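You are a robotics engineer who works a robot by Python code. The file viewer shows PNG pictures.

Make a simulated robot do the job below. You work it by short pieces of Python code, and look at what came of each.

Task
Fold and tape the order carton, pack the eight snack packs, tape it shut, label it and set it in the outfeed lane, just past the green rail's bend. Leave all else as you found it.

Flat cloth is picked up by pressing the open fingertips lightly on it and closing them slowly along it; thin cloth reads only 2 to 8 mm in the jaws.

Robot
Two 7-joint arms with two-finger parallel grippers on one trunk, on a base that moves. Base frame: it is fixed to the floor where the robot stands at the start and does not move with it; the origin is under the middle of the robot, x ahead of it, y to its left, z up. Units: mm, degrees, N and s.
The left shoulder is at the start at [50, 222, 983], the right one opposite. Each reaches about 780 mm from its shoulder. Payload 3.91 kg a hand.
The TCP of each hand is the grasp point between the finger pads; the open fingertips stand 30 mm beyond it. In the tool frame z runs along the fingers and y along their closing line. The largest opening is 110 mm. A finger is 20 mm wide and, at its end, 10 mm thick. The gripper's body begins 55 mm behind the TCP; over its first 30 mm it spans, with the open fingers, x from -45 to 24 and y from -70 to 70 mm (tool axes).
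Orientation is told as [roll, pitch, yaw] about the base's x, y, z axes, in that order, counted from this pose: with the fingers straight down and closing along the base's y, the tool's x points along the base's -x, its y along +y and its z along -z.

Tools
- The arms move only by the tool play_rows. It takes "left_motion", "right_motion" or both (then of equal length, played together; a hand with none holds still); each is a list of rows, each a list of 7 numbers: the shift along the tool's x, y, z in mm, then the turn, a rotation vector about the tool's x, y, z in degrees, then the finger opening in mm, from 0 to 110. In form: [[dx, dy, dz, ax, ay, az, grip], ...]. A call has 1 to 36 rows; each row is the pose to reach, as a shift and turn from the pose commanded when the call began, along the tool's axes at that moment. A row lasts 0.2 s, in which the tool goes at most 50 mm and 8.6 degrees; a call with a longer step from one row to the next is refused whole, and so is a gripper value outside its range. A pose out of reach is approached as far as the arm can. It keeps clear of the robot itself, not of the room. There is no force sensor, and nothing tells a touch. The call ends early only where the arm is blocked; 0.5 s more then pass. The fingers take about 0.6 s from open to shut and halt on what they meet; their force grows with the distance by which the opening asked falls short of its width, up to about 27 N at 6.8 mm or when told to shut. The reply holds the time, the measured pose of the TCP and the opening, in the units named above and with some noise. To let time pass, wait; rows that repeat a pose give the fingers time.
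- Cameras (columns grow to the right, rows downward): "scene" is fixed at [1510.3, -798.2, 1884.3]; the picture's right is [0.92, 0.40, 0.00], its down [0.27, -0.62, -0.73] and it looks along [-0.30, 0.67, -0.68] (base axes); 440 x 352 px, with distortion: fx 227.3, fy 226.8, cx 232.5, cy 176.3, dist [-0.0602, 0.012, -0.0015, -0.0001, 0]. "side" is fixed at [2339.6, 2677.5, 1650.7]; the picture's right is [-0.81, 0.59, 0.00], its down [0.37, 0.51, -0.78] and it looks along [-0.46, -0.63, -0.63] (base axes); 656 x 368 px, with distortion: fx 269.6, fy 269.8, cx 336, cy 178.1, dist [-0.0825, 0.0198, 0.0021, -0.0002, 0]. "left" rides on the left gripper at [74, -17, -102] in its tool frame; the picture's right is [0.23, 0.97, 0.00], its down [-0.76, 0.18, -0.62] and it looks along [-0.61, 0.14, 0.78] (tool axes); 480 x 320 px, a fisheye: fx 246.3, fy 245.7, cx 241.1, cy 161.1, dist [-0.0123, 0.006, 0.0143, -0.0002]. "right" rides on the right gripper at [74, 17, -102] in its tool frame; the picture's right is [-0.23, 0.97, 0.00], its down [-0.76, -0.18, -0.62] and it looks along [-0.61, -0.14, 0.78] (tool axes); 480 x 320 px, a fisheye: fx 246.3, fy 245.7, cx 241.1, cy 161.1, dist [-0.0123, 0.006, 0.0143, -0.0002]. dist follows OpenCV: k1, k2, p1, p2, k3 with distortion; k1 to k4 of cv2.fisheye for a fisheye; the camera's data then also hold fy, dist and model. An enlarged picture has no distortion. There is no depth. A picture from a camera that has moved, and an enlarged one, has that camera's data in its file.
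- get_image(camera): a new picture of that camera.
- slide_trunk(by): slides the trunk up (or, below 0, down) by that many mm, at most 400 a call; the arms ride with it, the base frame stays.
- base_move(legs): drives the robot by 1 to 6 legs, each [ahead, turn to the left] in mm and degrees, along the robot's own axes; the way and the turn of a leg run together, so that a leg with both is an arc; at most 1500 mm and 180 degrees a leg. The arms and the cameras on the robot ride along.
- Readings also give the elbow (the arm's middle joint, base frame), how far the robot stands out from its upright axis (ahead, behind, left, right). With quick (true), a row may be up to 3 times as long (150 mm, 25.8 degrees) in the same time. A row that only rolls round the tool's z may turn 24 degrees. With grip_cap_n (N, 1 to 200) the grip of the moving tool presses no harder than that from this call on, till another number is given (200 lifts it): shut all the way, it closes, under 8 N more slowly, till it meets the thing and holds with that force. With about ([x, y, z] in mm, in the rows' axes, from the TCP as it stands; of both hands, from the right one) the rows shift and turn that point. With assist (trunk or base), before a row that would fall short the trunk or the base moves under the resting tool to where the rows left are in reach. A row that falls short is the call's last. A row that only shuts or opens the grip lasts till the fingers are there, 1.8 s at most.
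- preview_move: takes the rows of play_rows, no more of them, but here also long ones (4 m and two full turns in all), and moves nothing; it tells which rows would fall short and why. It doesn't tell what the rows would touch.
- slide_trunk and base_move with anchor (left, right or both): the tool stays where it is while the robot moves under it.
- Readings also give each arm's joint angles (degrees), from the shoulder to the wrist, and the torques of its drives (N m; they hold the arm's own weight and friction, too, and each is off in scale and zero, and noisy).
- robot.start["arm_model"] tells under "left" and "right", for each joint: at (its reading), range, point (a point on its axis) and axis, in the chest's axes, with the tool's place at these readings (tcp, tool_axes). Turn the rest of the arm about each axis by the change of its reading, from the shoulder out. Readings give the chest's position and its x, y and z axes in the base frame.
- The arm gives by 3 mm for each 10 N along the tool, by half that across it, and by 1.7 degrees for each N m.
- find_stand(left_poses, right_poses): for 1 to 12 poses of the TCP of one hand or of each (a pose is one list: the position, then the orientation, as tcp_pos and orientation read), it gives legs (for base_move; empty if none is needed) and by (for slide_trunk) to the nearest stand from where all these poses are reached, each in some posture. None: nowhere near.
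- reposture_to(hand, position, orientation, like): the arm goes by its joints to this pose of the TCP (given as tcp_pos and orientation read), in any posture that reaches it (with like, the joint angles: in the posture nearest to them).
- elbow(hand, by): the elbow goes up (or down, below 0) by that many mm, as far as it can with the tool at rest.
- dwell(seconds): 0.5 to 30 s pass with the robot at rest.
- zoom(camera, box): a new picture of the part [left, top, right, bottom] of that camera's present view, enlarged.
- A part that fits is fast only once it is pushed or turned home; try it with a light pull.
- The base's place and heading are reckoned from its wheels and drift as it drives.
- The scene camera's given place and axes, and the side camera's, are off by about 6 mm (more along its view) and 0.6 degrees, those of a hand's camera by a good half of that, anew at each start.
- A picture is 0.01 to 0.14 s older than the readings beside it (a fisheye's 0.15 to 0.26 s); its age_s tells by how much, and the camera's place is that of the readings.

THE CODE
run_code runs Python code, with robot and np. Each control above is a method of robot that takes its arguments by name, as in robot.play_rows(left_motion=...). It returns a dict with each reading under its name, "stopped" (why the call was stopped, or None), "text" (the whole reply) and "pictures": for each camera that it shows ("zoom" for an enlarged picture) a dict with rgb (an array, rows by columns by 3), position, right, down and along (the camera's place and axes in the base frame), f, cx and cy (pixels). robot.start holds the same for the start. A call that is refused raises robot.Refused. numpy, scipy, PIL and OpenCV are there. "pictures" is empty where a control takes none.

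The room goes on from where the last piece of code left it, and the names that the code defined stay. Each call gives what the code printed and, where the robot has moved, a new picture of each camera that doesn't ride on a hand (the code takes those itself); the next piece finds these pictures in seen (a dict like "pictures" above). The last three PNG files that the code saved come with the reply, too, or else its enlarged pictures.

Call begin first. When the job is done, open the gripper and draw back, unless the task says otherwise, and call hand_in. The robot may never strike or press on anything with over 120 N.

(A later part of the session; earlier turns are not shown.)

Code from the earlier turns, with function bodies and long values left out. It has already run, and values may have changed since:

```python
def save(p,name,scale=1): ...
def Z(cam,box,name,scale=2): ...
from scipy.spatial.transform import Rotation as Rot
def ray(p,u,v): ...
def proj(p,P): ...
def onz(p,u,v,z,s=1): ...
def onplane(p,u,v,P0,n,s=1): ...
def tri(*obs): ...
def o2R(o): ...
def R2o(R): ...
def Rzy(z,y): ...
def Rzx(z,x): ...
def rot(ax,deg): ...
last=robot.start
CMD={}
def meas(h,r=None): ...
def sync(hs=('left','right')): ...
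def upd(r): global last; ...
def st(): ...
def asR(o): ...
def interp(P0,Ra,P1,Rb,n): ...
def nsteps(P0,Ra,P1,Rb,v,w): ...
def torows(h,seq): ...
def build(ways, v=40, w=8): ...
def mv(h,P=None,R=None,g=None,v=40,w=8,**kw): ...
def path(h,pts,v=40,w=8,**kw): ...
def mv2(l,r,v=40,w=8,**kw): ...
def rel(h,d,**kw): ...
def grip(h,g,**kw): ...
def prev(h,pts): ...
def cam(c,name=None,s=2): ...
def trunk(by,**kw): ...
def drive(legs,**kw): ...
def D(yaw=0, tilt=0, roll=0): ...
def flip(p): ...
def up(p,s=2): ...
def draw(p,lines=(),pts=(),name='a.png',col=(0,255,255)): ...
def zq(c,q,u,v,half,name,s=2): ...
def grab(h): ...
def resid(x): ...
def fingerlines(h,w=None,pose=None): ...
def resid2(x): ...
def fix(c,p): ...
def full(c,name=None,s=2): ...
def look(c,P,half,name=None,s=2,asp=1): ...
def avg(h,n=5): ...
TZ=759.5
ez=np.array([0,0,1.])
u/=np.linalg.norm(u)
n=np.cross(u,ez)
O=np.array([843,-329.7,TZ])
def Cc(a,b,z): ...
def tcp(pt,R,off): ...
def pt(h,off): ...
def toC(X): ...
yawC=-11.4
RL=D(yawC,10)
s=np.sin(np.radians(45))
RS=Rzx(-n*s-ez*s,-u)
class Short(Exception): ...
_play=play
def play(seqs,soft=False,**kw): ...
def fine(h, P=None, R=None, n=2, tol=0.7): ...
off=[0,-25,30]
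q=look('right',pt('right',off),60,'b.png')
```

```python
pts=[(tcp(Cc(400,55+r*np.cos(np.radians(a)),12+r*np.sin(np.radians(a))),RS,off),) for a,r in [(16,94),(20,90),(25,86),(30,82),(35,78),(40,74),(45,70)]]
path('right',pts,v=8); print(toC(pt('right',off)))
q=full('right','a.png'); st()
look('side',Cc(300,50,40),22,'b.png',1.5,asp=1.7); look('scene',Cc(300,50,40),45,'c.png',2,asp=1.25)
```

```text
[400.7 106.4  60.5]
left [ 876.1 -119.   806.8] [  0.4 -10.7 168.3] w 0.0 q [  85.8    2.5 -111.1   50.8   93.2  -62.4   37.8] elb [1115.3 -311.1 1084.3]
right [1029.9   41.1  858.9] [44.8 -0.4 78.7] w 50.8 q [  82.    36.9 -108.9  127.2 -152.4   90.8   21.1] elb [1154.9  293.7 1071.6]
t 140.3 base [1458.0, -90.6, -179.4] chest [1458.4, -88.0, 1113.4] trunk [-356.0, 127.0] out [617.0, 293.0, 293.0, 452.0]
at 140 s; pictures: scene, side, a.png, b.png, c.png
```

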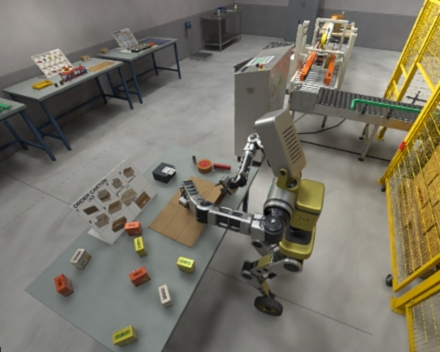

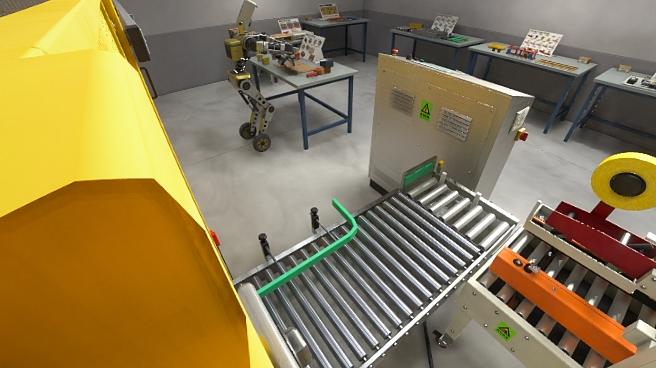

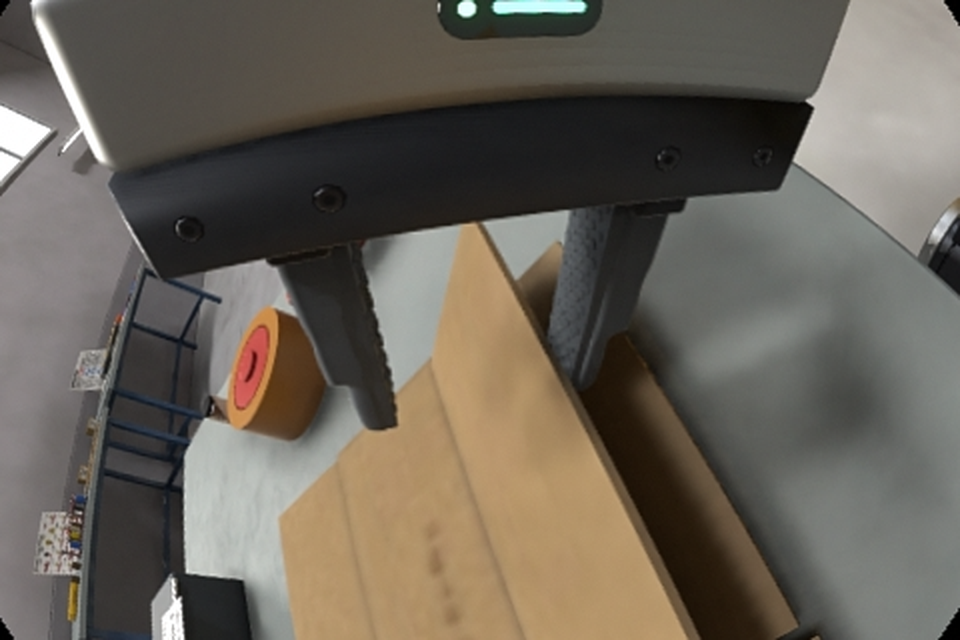

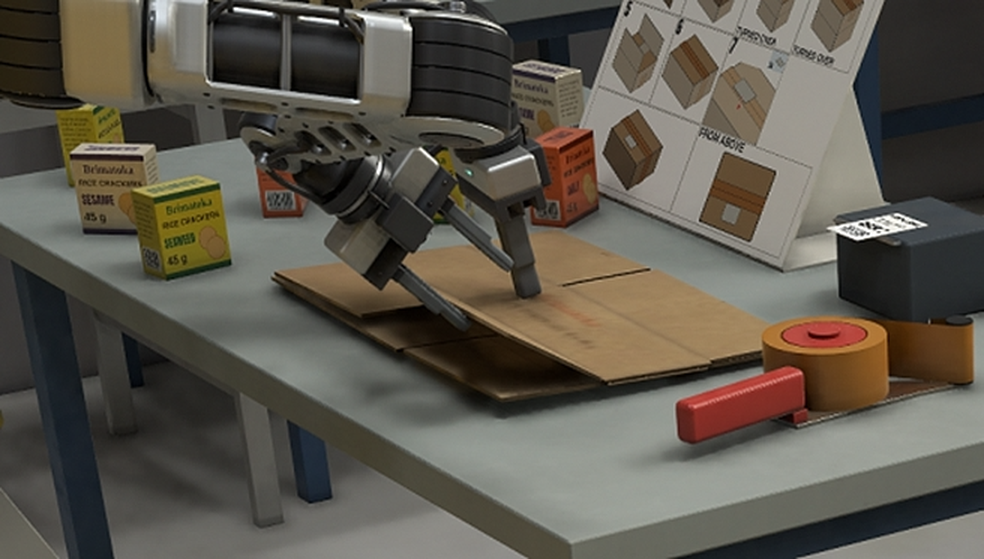

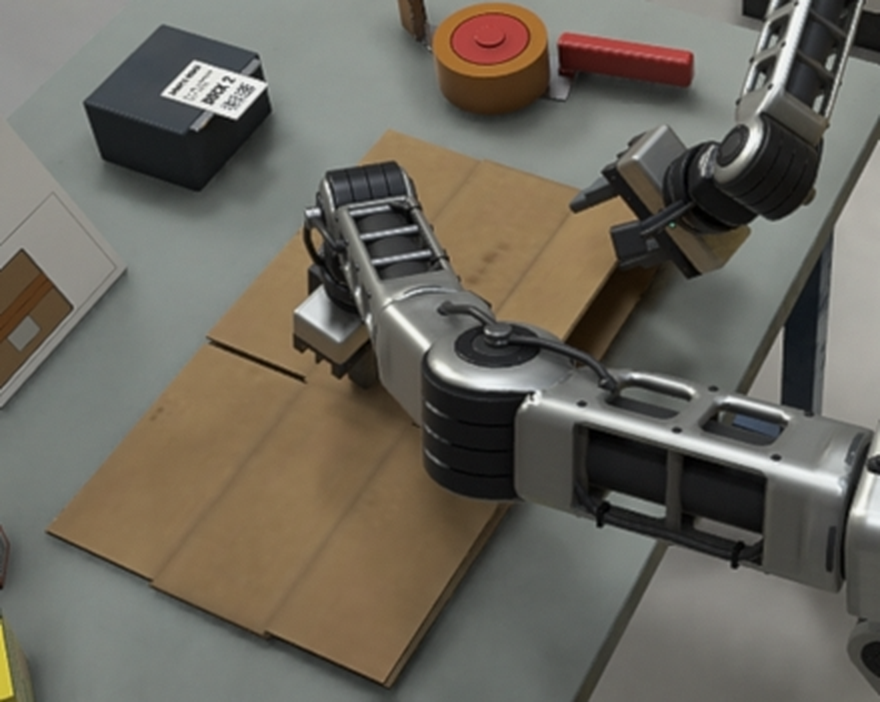

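```python
q0=look('right',pt('right',off),130,'a.png')
rel('right',[0,0,-14],v=5); upd(robot.dwell(seconds=1))
q1=look('right',pt('right',off),130,'b.png')
```

```text
at 142 s; pictures: scene, side, a.png, b.png
```

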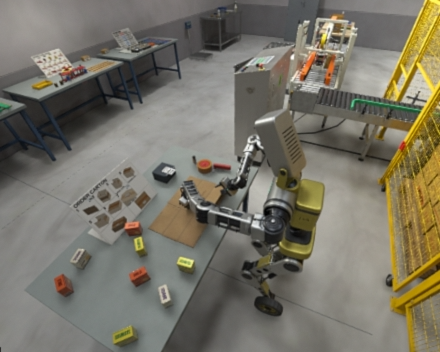

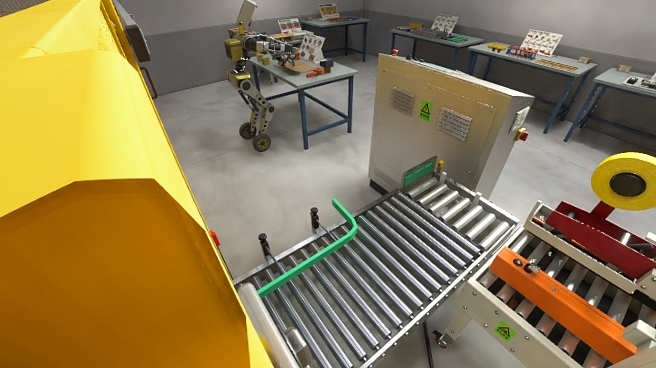

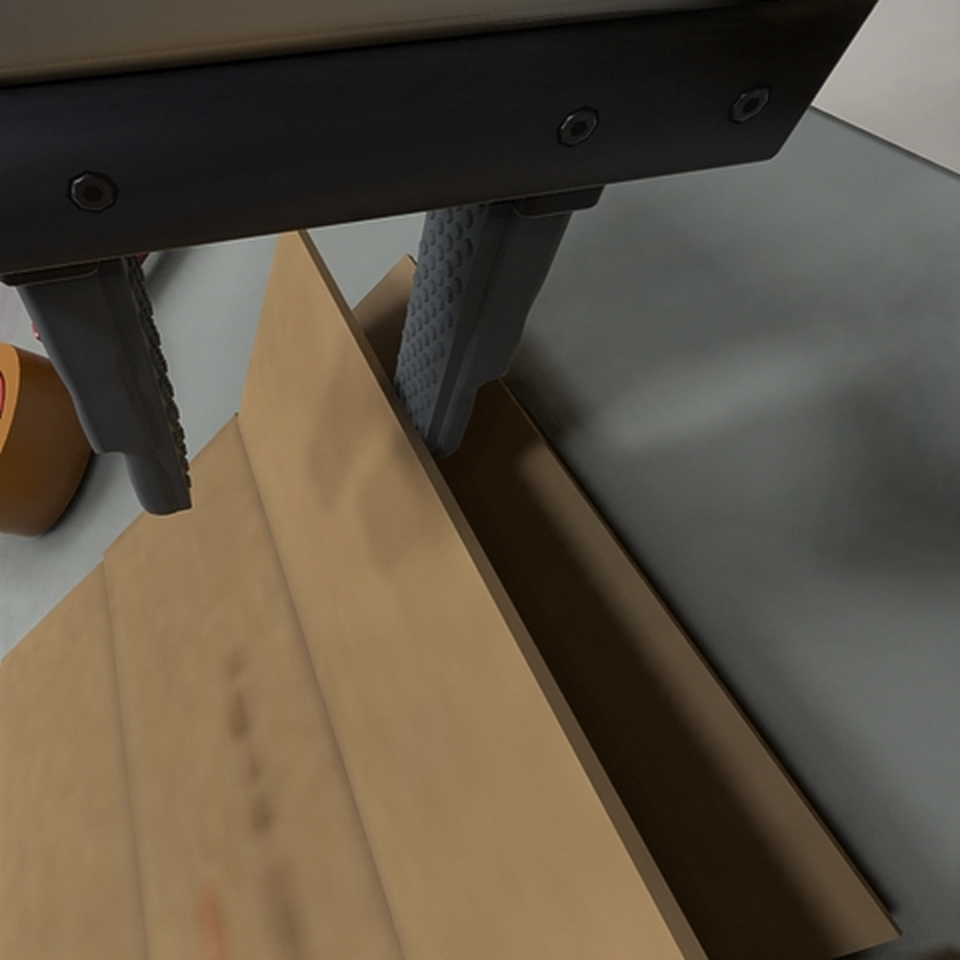

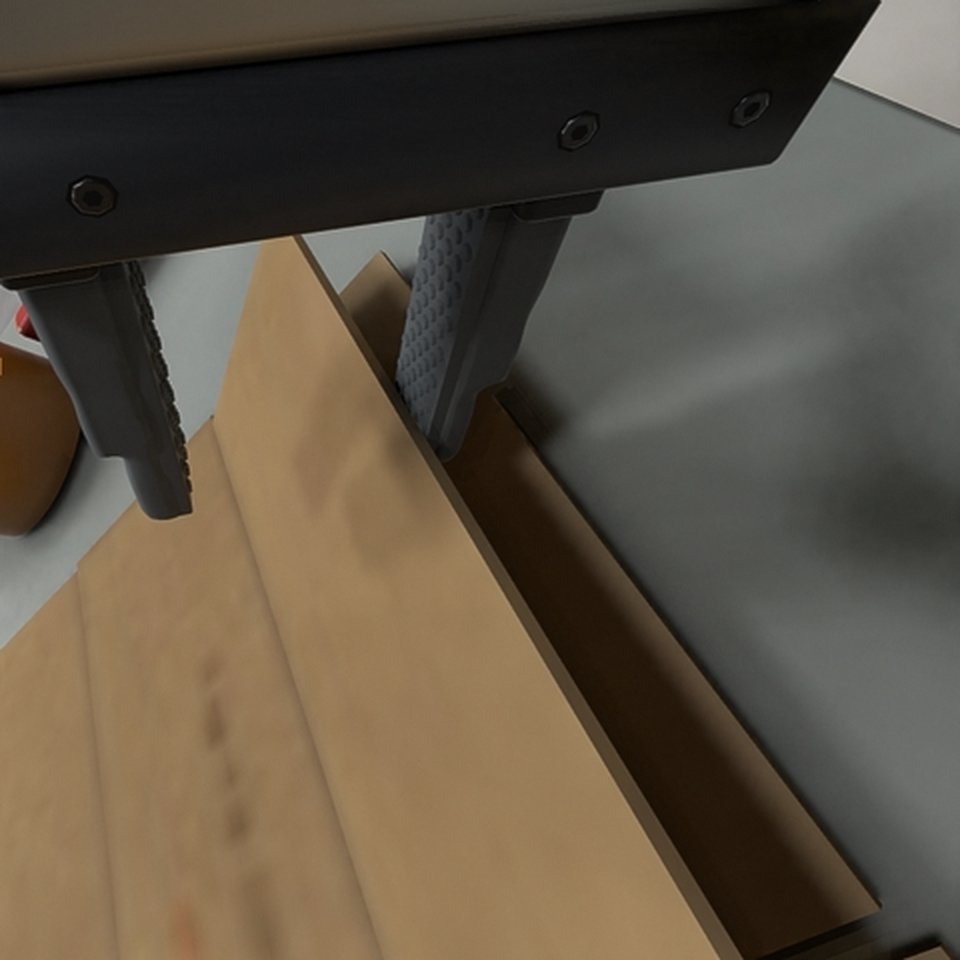

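```python
def Rsc(t,uu=None):
    uu=u if uu is None else uu; nn=np.cross(uu,ez); a=np.radians(t); return Rzx(-nn*np.sin(a)-ez*np.cos(a),-uu)
# estimate present carton direction from the flap's edge
p0=pt('right',off); e1=onz(q1,302,236,p0[2]+3); e2=onz(q1,730,945,p0[2]+3); print(p0,e1,e2)
u2=e1-e2; u2[2]=0; u2/=np.linalg.norm(u2); print(u2,np.degrees(np.arctan2(u2[0],u2[1])))
print(onz(q1,213,416,TZ+14),onz(q1,381,950,TZ+14))
R1=Rsc(60,u2); T1=tcp(p0+[0,0,12],R1,off)
prev('right',[(T1,R1),(T1+R1[:,2]*28,R1)]);
```

```text
[1024.4   43.5  807.1] [1031.7  118.4  810.1] [1023.4  -50.7  810.1]
[0. 1. 0.] 2.7933588137415275
[946.  138.  773.5] [936.5 -30.3 773.5]
right hand would fall short: row 2 (row 2: joint 3, 5 at its end (1 is at the shoulder); short by 29.0 mm and 1.0 degrees; another posture of the arm reaches the last pose; with assist the robot looks for a place from which the rows are in reach)
at 142 s; pictures: scene, side
```

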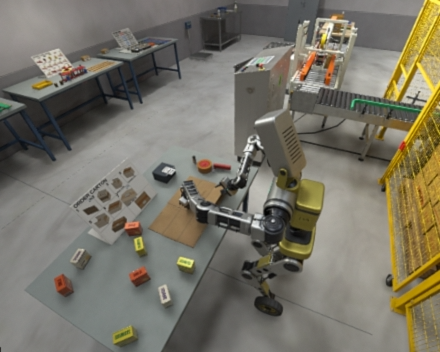

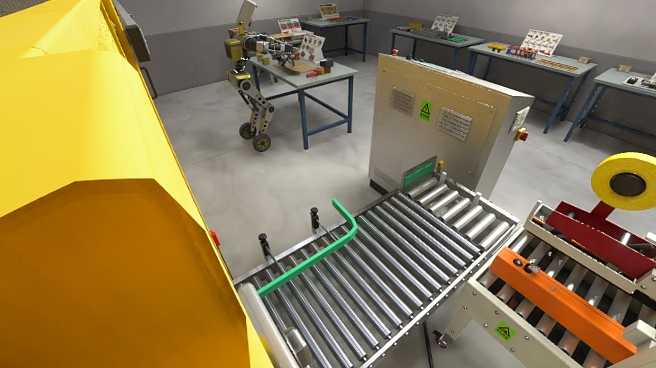

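```python
AM=robot.start['arm_model']
def fk(h,q,allj=False):
    m=AM[h]; R=np.eye(3); t=np.zeros(3); ax=[];ps=[]
    for i in range(7):
        a=R@np.array(m['axis'][i]); p=R@np.array(m['point'][i])+t; ax.append(a); ps.append(p)
        Ri=Rot.from_rotvec(a/np.linalg.norm(a)*np.radians(q[i]-m['at'][i])).as_matrix(); R=Ri@R; t=Ri@(t-p)+p
    P=R@np.array(m['tcp'])+t; Rt=R@np.array(m['tool_axes']).T
    return (P,Rt,np.array(ax),np.array(ps)) if allj else (P,Rt)
def chest(): return np.array(last['chest position'],float),np.array(last['chest axes'],float).T
c,Rc=chest()
for h in('left','right'):
    P,R=fk(h,last[h+'_joint angles']); print(c+Rc@P,meas(h)[0],R2o(Rc@R),last[h+'_orientation'])
def ik(h,P,R,q0,ch=None,it=60,null=0.1):
    c,Rc=ch or chest(); P=Rc.T@(np.array(P)-c); R=Rc.T@R; q=np.array(q0,float); rg=np.array(AM[h]['range']); mid=rg.mean(1); hw=(rg[:,1]-rg[:,0])/2
    for k in range(it):
        p,r,ax,ps=fk(h,q,True); e=np.r_[(P-p)/300,Rot.from_matrix(R@r.T).as_rotvec()]
        J=np.vstack([np.cross(ax,p-ps).T/300,ax.T]); Ji=J.T@np.linalg.inv(J@J.T+1e-3*np.eye(6))
        g=-((q-mid)/hw)**7*null if k<it-8 else np.zeros(7)
        dq=Ji@e+(np.eye(7)-Ji@J)@g; dq*=min(1,0.3/max(abs(dq).max(),1e-9)); q=np.clip(q+np.degrees(dq),rg[:,0],rg[:,1])
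    p,r,ax,ps=fk(h,q,True); err=np.linalg.norm(P-p)+3*np.degrees(Rot.from_matrix(R@r.T).magnitude())
    return q,err,min((q-rg[:,0]).min(),(rg[:,1]-q).min()),c+Rc@ps[3]
def chestAt(x,y,z,hd=180): return np.array([x,y,z],float),rot(ez,hd)
rel('left',[0,0,25],v=5); upd(robot.dwell(seconds=.5))
full('right','a.png'); look('side',Cc(300,50,40),22,'b.png',1.5,asp=1.7)
```

```text
[ 878.1 -118.5  805.6] [ 879.  -118.6  805.1] [  0.3 -10.6 168.3] [0.3, -10.6, 168.3]
[1027.6   43.   846.1] [1027.9   42.7  846. ] [45.1 -0.2 78.8] [45.1, -0.2, 78.7]
at 144 s; pictures: scene, side, a.png, b.png
```

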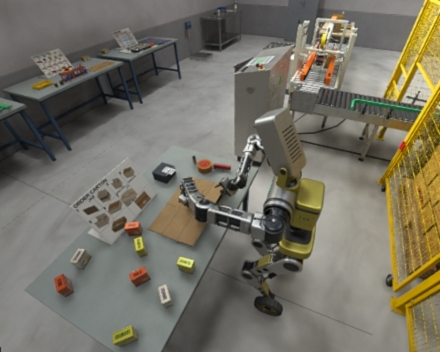

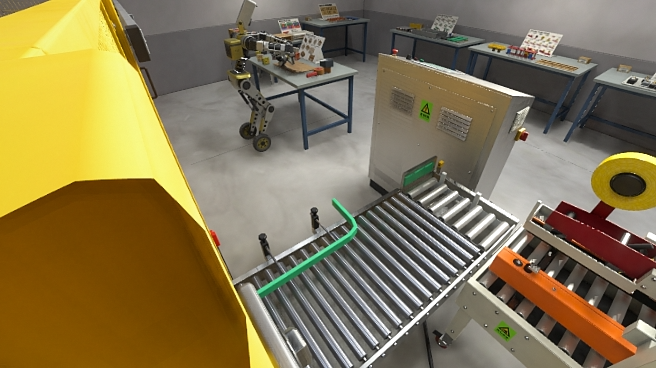

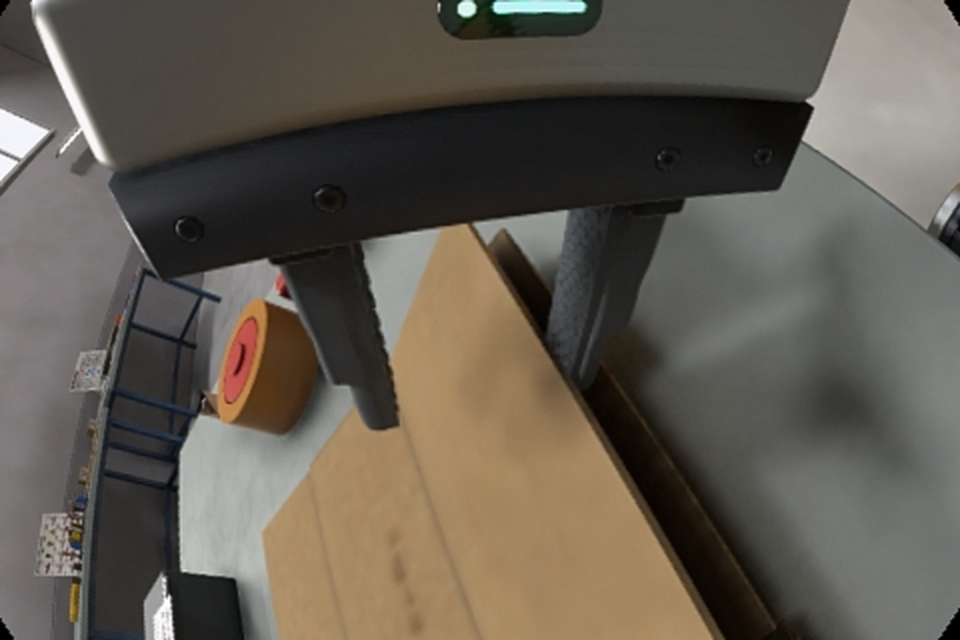

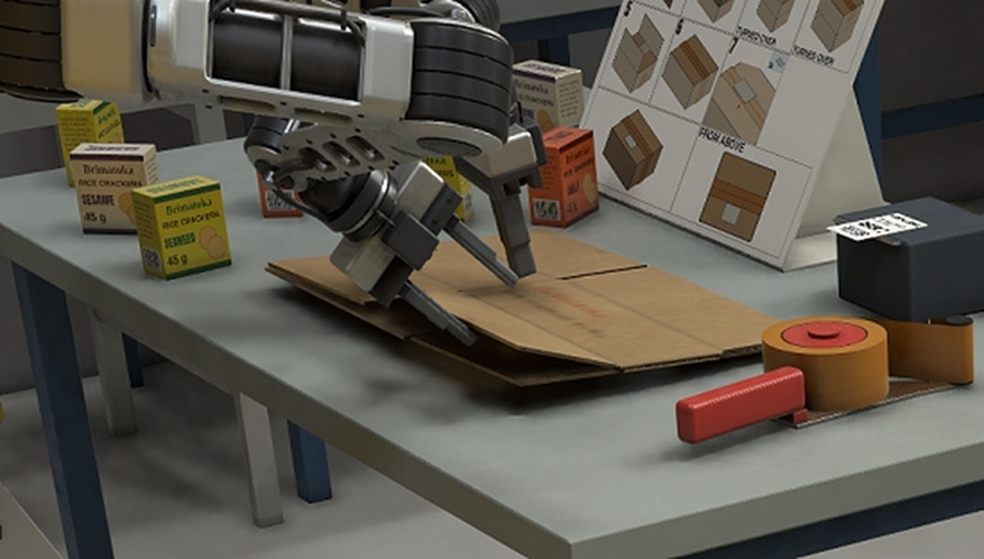

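```python
rel('left',[40,-40,80])
p0=pt('right',off); mv('right',CMD['right'][0]+[3,0,TZ+11-p0[2]],v=6); rel('right',[15,0,0],v=6); upd(robot.dwell(seconds=1))
full('right','a.png'); look('side',Cc(300,50,40),22,'b.png',1.5,asp=1.7)
```

```text
at 149 s; pictures: scene, side, a.png, b.png
```

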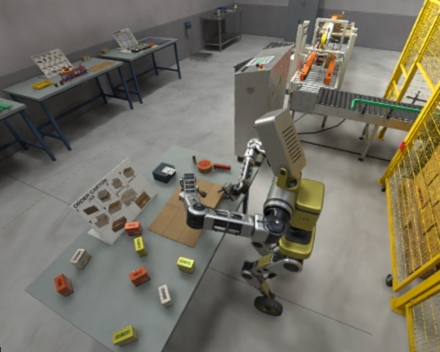

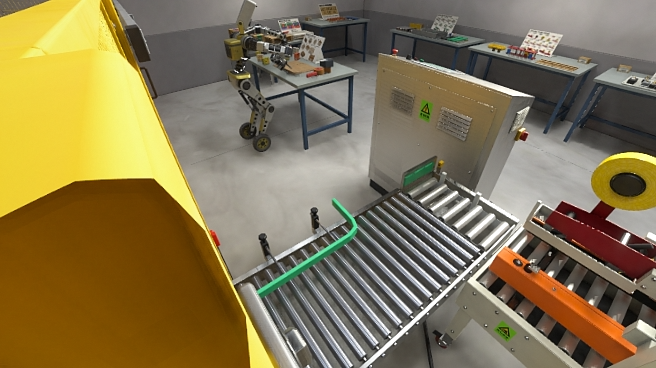

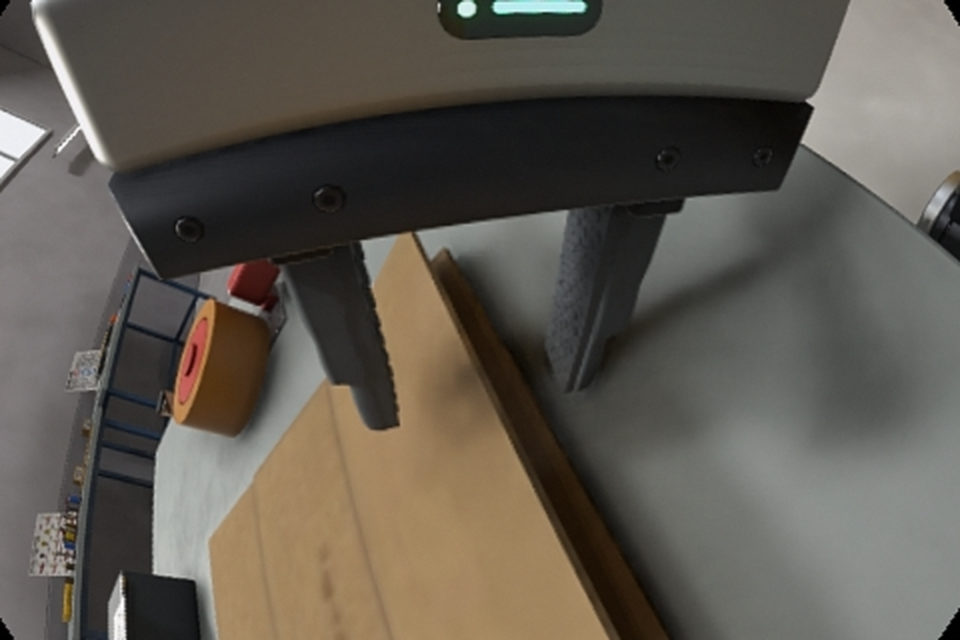

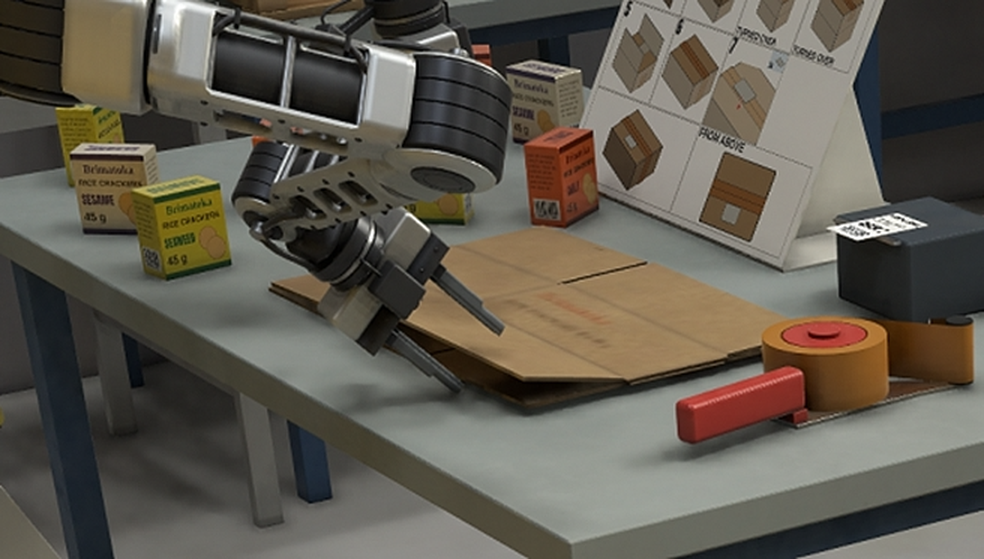

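```python
rel('right',[5,0,50])
mv('right',[1060,40,930],D(0,5),110)
mv('left',[1060,-270,930],D(0,5),110); upd(robot.dwell(seconds=.5))
pL=full('left','a.png',2.5); pR=full('right','b.png',2.5); st()
```

```text
left [1059.9 -271.3  927.8] [  0.2  -4.8 179.7] w 110.0 q [ 109.6   46.9 -113.7  117.5   93.2  -74.1   66.8] elb [1209.  -520.5 1183.2]
right [1059.9   41.1  930.1] [  0.4  -5.2 180.1] w 109.8 q [ 108.3   39.9 -111.2  116.9  -86.6   74.  -104.5] elb [1168.7  306.6 1186.1]
t 154.8 base [1458.0, -90.6, -179.4] chest [1458.4, -88.5, 1118.7] trunk [-360.0, 122.0] out [441.0, 293.0, 495.0, 466.0]
at 155 s; pictures: scene, side, a.png, b.png
```

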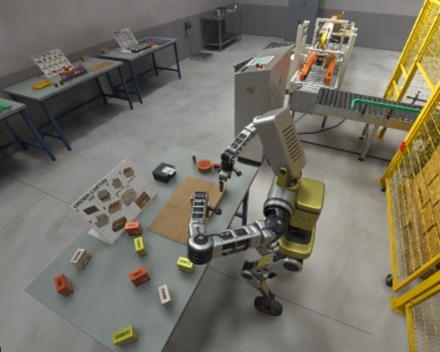

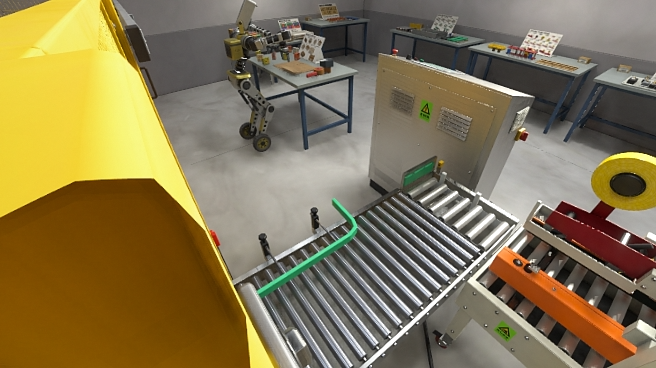

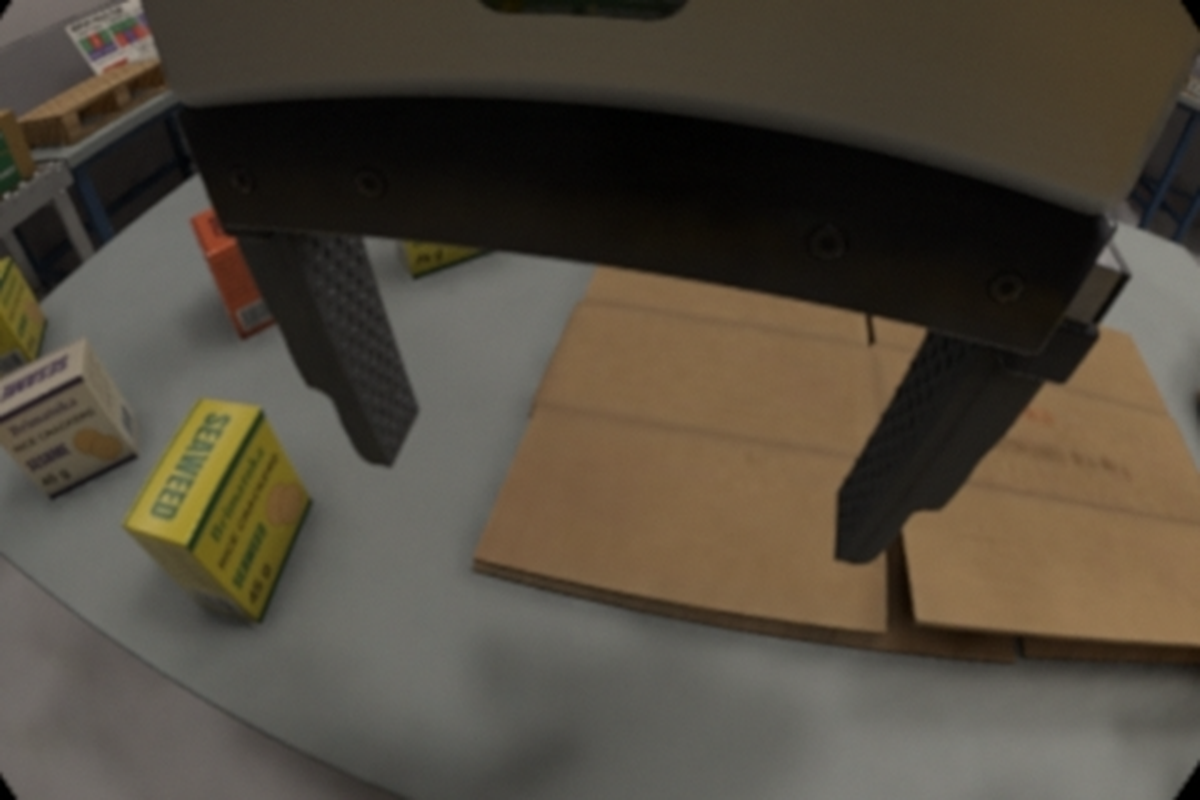

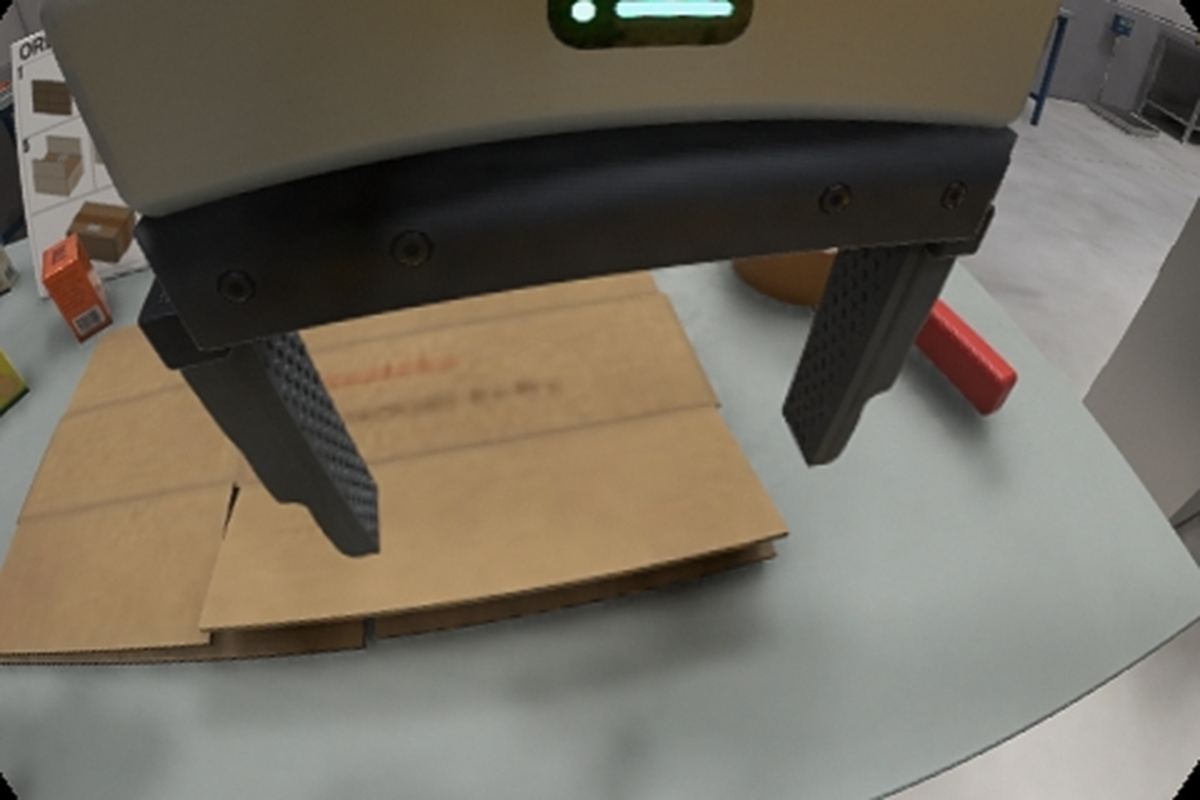

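```python
print(tri((pL,915,622),(pR,199,629)),tri((pL,885,630),(pR,210,642)),tri((pL,1015,662),(pR,365,648)),tri((pL,530,412),(pR,18,521)))
print(onz(pL,473,570,TZ),onz(pR,719,405,TZ+14),onz(pR,666,294,TZ+14),onz(pR,788,533,TZ+32))
BL,BW,BH,BF=278.,198.,104.,99.
def carton(Org,e1,e3,th,fb=(0,0,0,0),ft=(0,0,0,0)):
    # walls: 0 A-D (long), 1 D-C (short), 2 C-B (long), 3 B-A (short); Org = A at mid height; flap angle + = inward
    e1=np.array(e1,float); e3=np.array(e3,float); e2=np.cross(e3,e1); t=np.radians(th); w=BW*(np.cos(t)*e1+np.sin(t)*e2)
    cs=[Org,Org+BL*e1,Org+BL*e1+w,Org+w]; Ls=[]
    for i in range(4):
        a,b=cs[i],cs[(i+1)%4]; d=(b-a)/np.linalg.norm(b-a); inn=np.cross(e3,d); h=BH/2
        Ls.append([a-h*e3,b-h*e3,b+h*e3,a+h*e3,a-h*e3])
        for sg,fa in((1,fb[i]),(-1,ft[i])):
            if fa is None: continue
            hh=h+(3.5 if i%2==0 else 0); f=BF*(np.cos(np.radians(fa))*e3*sg+np.sin(np.radians(fa))*inn); a2=a+3*d+sg*hh*e3; b2=b-3*d+sg*hh*e3
            Ls.append([a2,a2+f,b2+f,b2])
    return Ls
```

```text
(array([1025.5, -140.7,  788.7]), [0.3, 0.3]) (array([1022.6, -146.9,  769.6]), [0.5, 0.5]) (array([1029.4,  -66.8,  759.2]), [0.6, 0.6]) (array([ 921.6, -340.2,  762.1]), [2.2, 2.2])
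[1024.  -338.5  759.5] [937.6 133.7 773.5] [834.6 136.1 773.5] [1032.4  129.   791.5]
at 155 s; pictures: none, as the robot has not moved
```

```python
u=np.array([0.034,1,0]); u/=np.linalg.norm(u); n=np.cross(u,ez); O=np.array([869.6,-338.5,TZ]); yawC=-1.9
draw(pR,carton(O+1.5*ez,u,n,3,fb=(0,0,-10,0)),name='a.png')
def track(h,poses,ch,q0=None,verbose=False):
    q=np.array(last[h+'_joint angles'] if q0 is None else q0,float); worst=(0,999); out=[]
    for P,R in poses:
        q,e,m,el=ik(h,P,R,q,ch,it=40); worst=(max(worst[0],e),min(worst[1],m)); out.append(q)
        if verbose: print(np.round(q),round(e,1),round(m),np.round(el))
    return np.round(worst,1),out
def arcpt(uu,r,phi,th=3):
    return Cc(uu+BW*(np.cos(np.radians(th))-1),55.5+r*np.cos(np.radians(phi)),2+BW*np.sin(np.radians(th))+r*np.sin(np.radians(phi)))
RS=Rsc(45)
Rseq=[(tcp(arcpt(360,90,p),RS,off),RS) for p in (5,25,45,70)]+[(arcpt(400,90,45,t),RS) for t in (3,30,60,90,115)]
RL1=D(yawC,15); RL2=D(yawC,42)
Lseq=[(tcp(Cc(150,0,12),RL1,[10,0,30]),RL1),(tcp(Cc(235,130,3),RL2,[10,0,30]),RL2)]
for bx in (1460,1500,1540):
  for by in (-90,-160):
    for bz in (1020,1100,1180):
        ch=chestAt(bx,by,bz); print(bx,by,bz,track('right',Rseq,ch)[0],track('left',Lseq,ch)[0])
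```

```text
1460 -90 1020 [ 0. 12.] [ 0.  27.3]
1460 -90 1100 [0.  6.6] [ 0.  33.6]
1460 -90 1180 [11.2  0. ] [ 0.  35.9]
1460 -160 1020 [0.  8.6] [ 0.  27.1]
1460 -160 1100 [0.  0.8] [ 0.  27.3]
1460 -160 1180 [54.8  0. ] [ 0.  23.6]
1500 -90 1020 [ 0.  11.2] [ 0.  35.1]
1500 -90 1100 [0. 9.] [ 0.  32.7]
1500 -90 1180 [1.2 0. ] [ 0.  25.5]
1500 -160 1020 [ 0.  17.1] [ 0.  22.8]
1500 -160 1100 [0.  4.8] [ 0.  19.2]
1500 -160 1180 [33.2  0. ] [11.5 13.2]
1540 -90 1020 [0. 9.] [ 0.  20.8]
1540 -90 1100 [0.  9.8] [ 6.2 11.9]
1540 -90 1180 [0.  2.1] [35.7 17.2]
1540 -160 1020 [ 0.  21.5] [17.6 13.7]
1540 -160 1100 [0.  8.6] [29.9 14. ]
1540 -160 1180 [11.1  0. ] [57.3 14.8]
at 155 s; pictures: a.png
```

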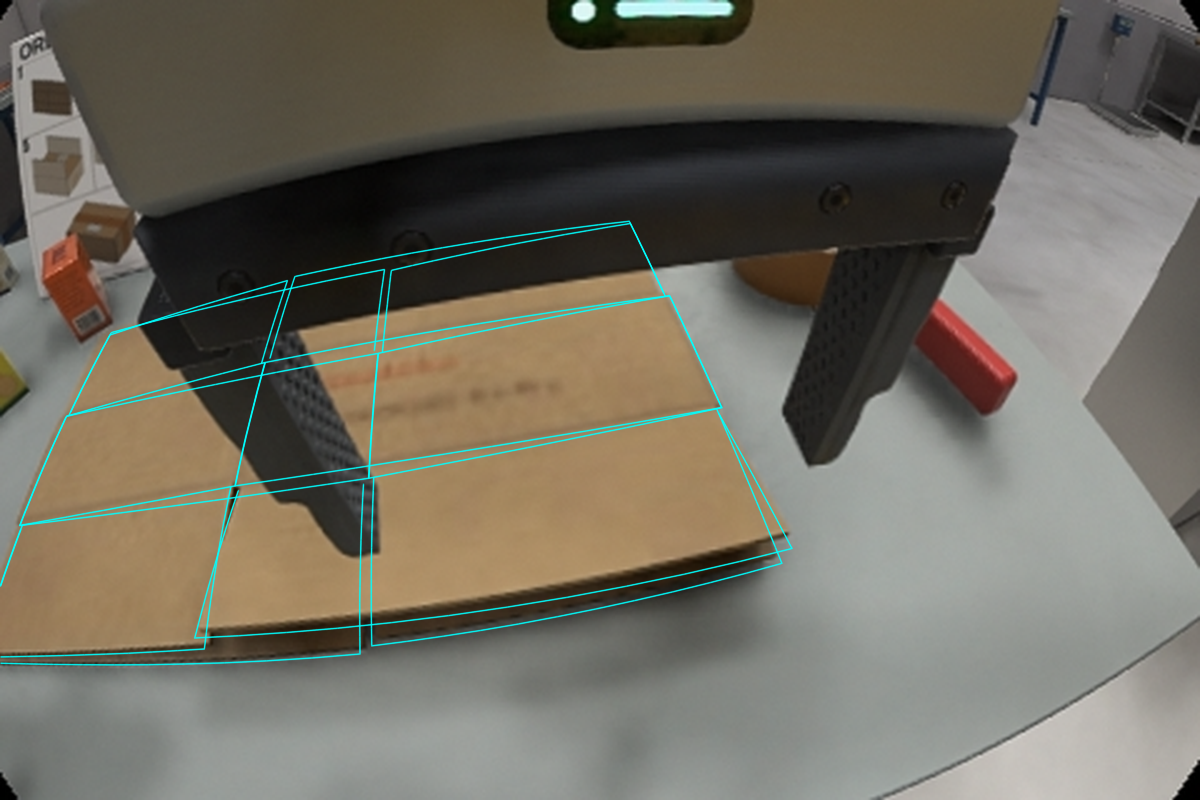

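```python
mv2(([1040,-270,990],None,0),([1040,40,990],None,50))
drive([[-50,0]]); trunk(-90); st()
mv('left',tcp(Cc(150,0,50),RL1,[10,0,30]),RL1,0)
mv('right',tcp(Cc(360,175,70),RS,off),RS,50)
mv('right',tcp(Cc(360,168,19),RS,off),v=15)
mv('left',tcp(Cc(150,0,8),RL1,[10,0,30]),v=8)
upd(robot.dwell(seconds=.5)); st(); print(toC(pt('left',[10,0,30])),toC(pt('right',off)))
q=look('right',pt('right',off),120); draw(q,carton(O+1.5*ez,u,n,3,fb=(0,0,-10,0)),name='a.png')
```

```text
[1509.6, -87.8, -179.2]
left [1088.  -271.3  901.9] [  0.1  -4.9 179.7] w 0.0 q [ 115.5   45.3 -109.7  111.2  101.8  -80.5   61.2] elb [1263.1 -512.4 1120.8]
right [1089.5   42.   901. ] [  0.2  -5.  179.7] w 49.7 q [ 112.7   39.  -105.9  110.7  -78.6   81.  -110.2] elb [1228.2  302.3 1119.9]
t 158.6 base [1510.0, -87.8, -179.2] chest [1507.8, -87.1, 1030.8] trunk [-271.0, 212.0] out [462.0, 293.0, 488.0, 460.0]
note: left off by [-0.   1.2  5.5]
left [ 872.8 -187.3  804.6] [  0.  -15.2 178.2] w 0.0 q [  91.9    7.9 -108.2   45.9   95.   -66.1   36.4] elb [1167.5 -338.  1037.4]
right [1053.    17.1  817.5] [45.1  0.2 88.6] w 49.7 q [  93.9   35.  -112.5  124.8 -145.2   78.9   15.4] elb [1199.1  286.8 1045. ]
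t 167.3 base [1509.9, -87.8, -179.2] chest [1509.6, -88.4, 1035.4] trunk [-277.0, 205.0] out [665.0, 293.0, 316.0, 445.0]
[151.2  -0.2  13.5] [361.5 167.6  19.1]
at 167 s; pictures: scene, side, a.png
```

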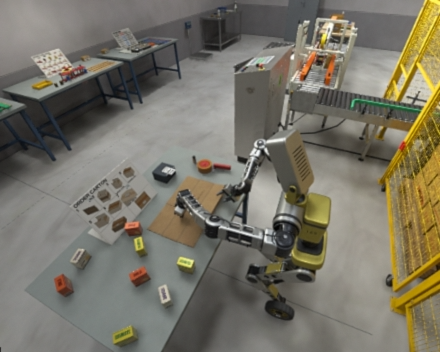

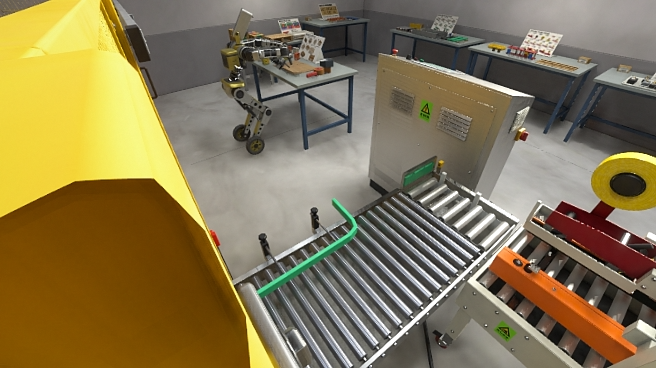

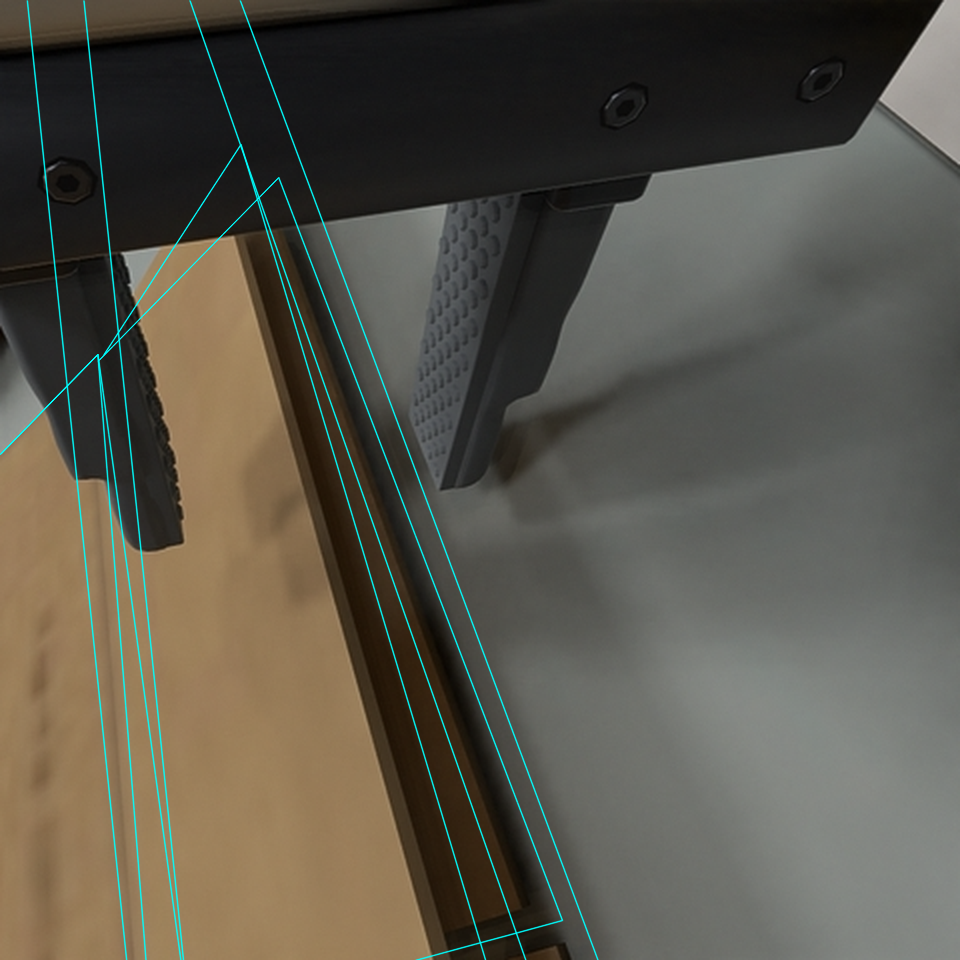

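```python
a=toC(onz(q,521,905,TZ+4.5)); b=toC(onz(q,563,945,TZ+3)); print(a,b, toC(onz(q,425,955,TZ+31)))
O=O+n*(b[1]-154.5)+u*(b[0]-275); print(O)
mv('right',tcp(Cc(360,156,17.5),RS,off),v=8); mv('right',tcp(Cc(360,146,17.5),RS,off),v=5)
r=92
pts=[(tcp(Cc(360,55.5+r*np.cos(np.radians(a)),11+r*np.sin(np.radians(a))),RS,off),) for a in range(10,46,5)]
path('right',pts,v=10)
q=look('right',pt('right',off),120); draw(q,carton(O+1.5*ez,u,n,3,fb=(0,0,-45,0)),name='a.png'); look('side',Cc(300,50,40),22,'b.png',1.5,asp=1.7)
```

```text
[284.4 146.2   4.5] [278.  150.4   3. ] [282.1 144.6  31. ]
[ 865.6 -335.4  759.5]
at 172 s; pictures: scene, side, a.png, b.png
```

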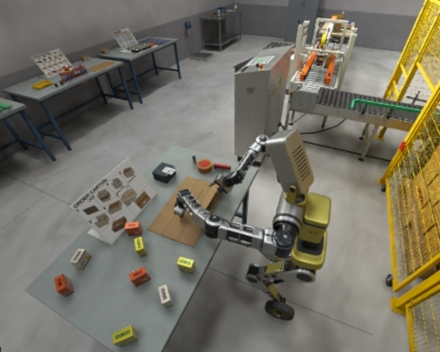

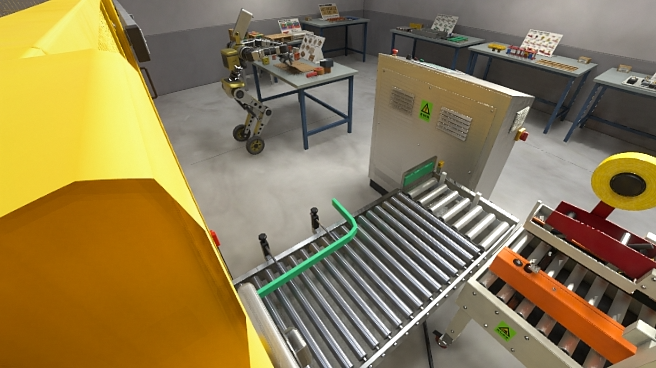

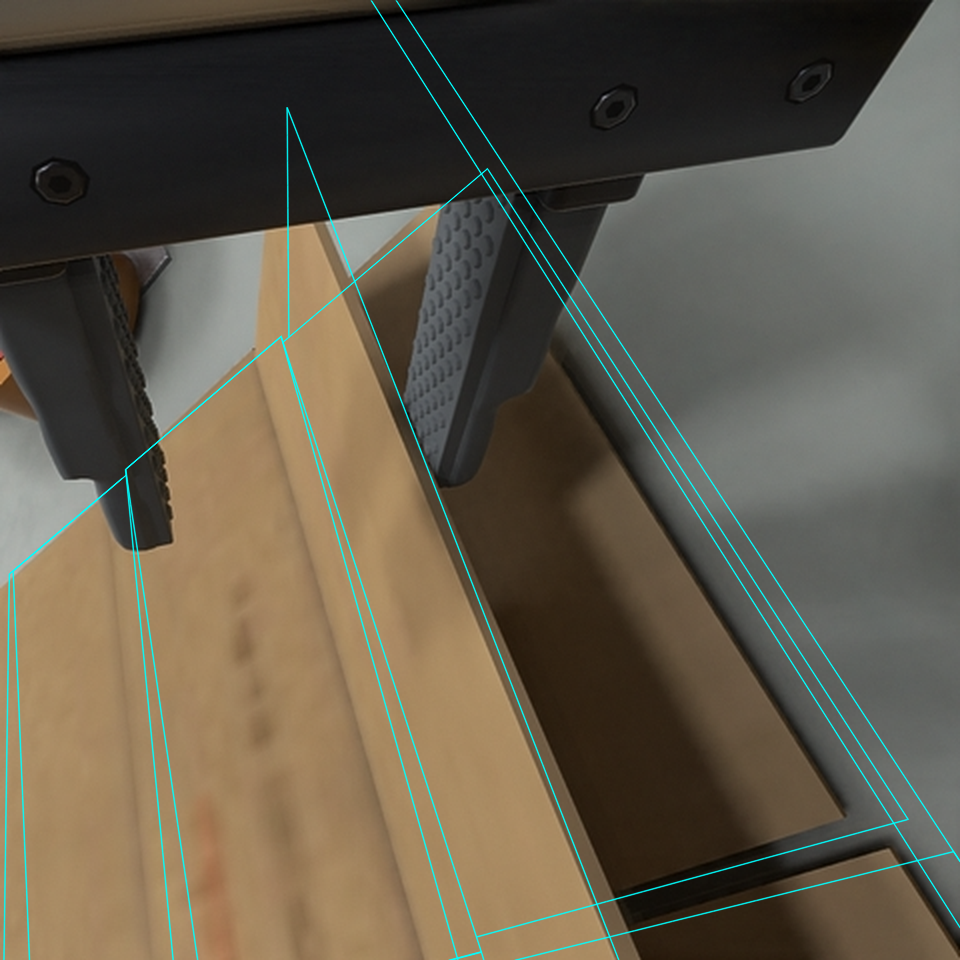

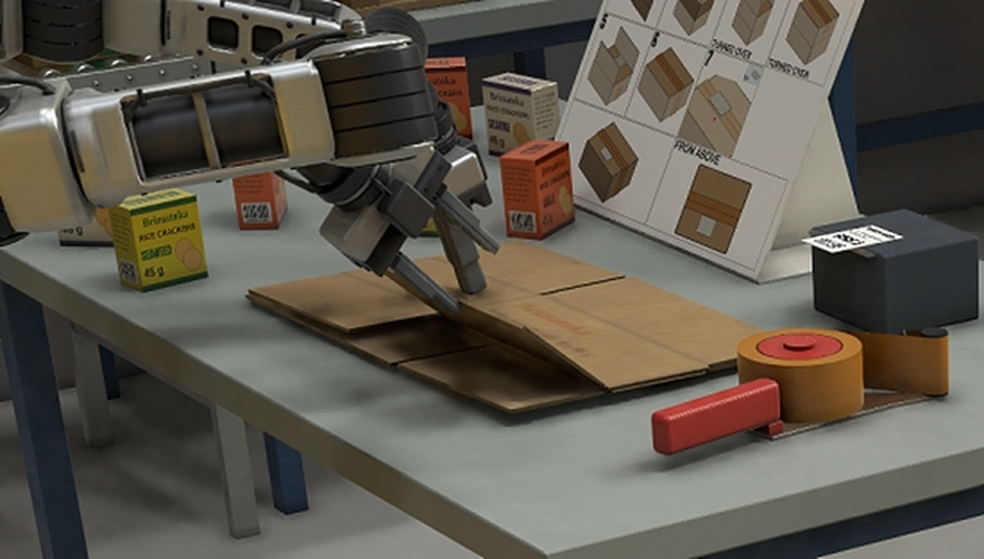

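```python
a=toC(onz(q,843,815,TZ+4.5)); b=toC(onz(q,889,849,TZ+3)); c=toC(onz(q,254,349,TZ+14)); print(a,b,c,toC(pt('right',off)))
hn=48
pts=[(tcp(Cc(360,hn+r*np.cos(np.radians(a)),11+r*np.sin(np.radians(a))),RS,off),) for a,r in [(46,92),(50,86),(55,82),(60,80),(65,80),(70,80)]]
path('right',pts,v=8)
q=look('right',pt('right',off),120,'a.png');  look('side',Cc(300,50,40),22,'b.png',1.5,asp=1.7)
```

```text
[284.1 142.    4.5] [277.5 145.7   3. ] [477.8  39.2  14. ] [361.8 121.6  74.1]
at 174 s; pictures: scene, side, a.png, b.png
```

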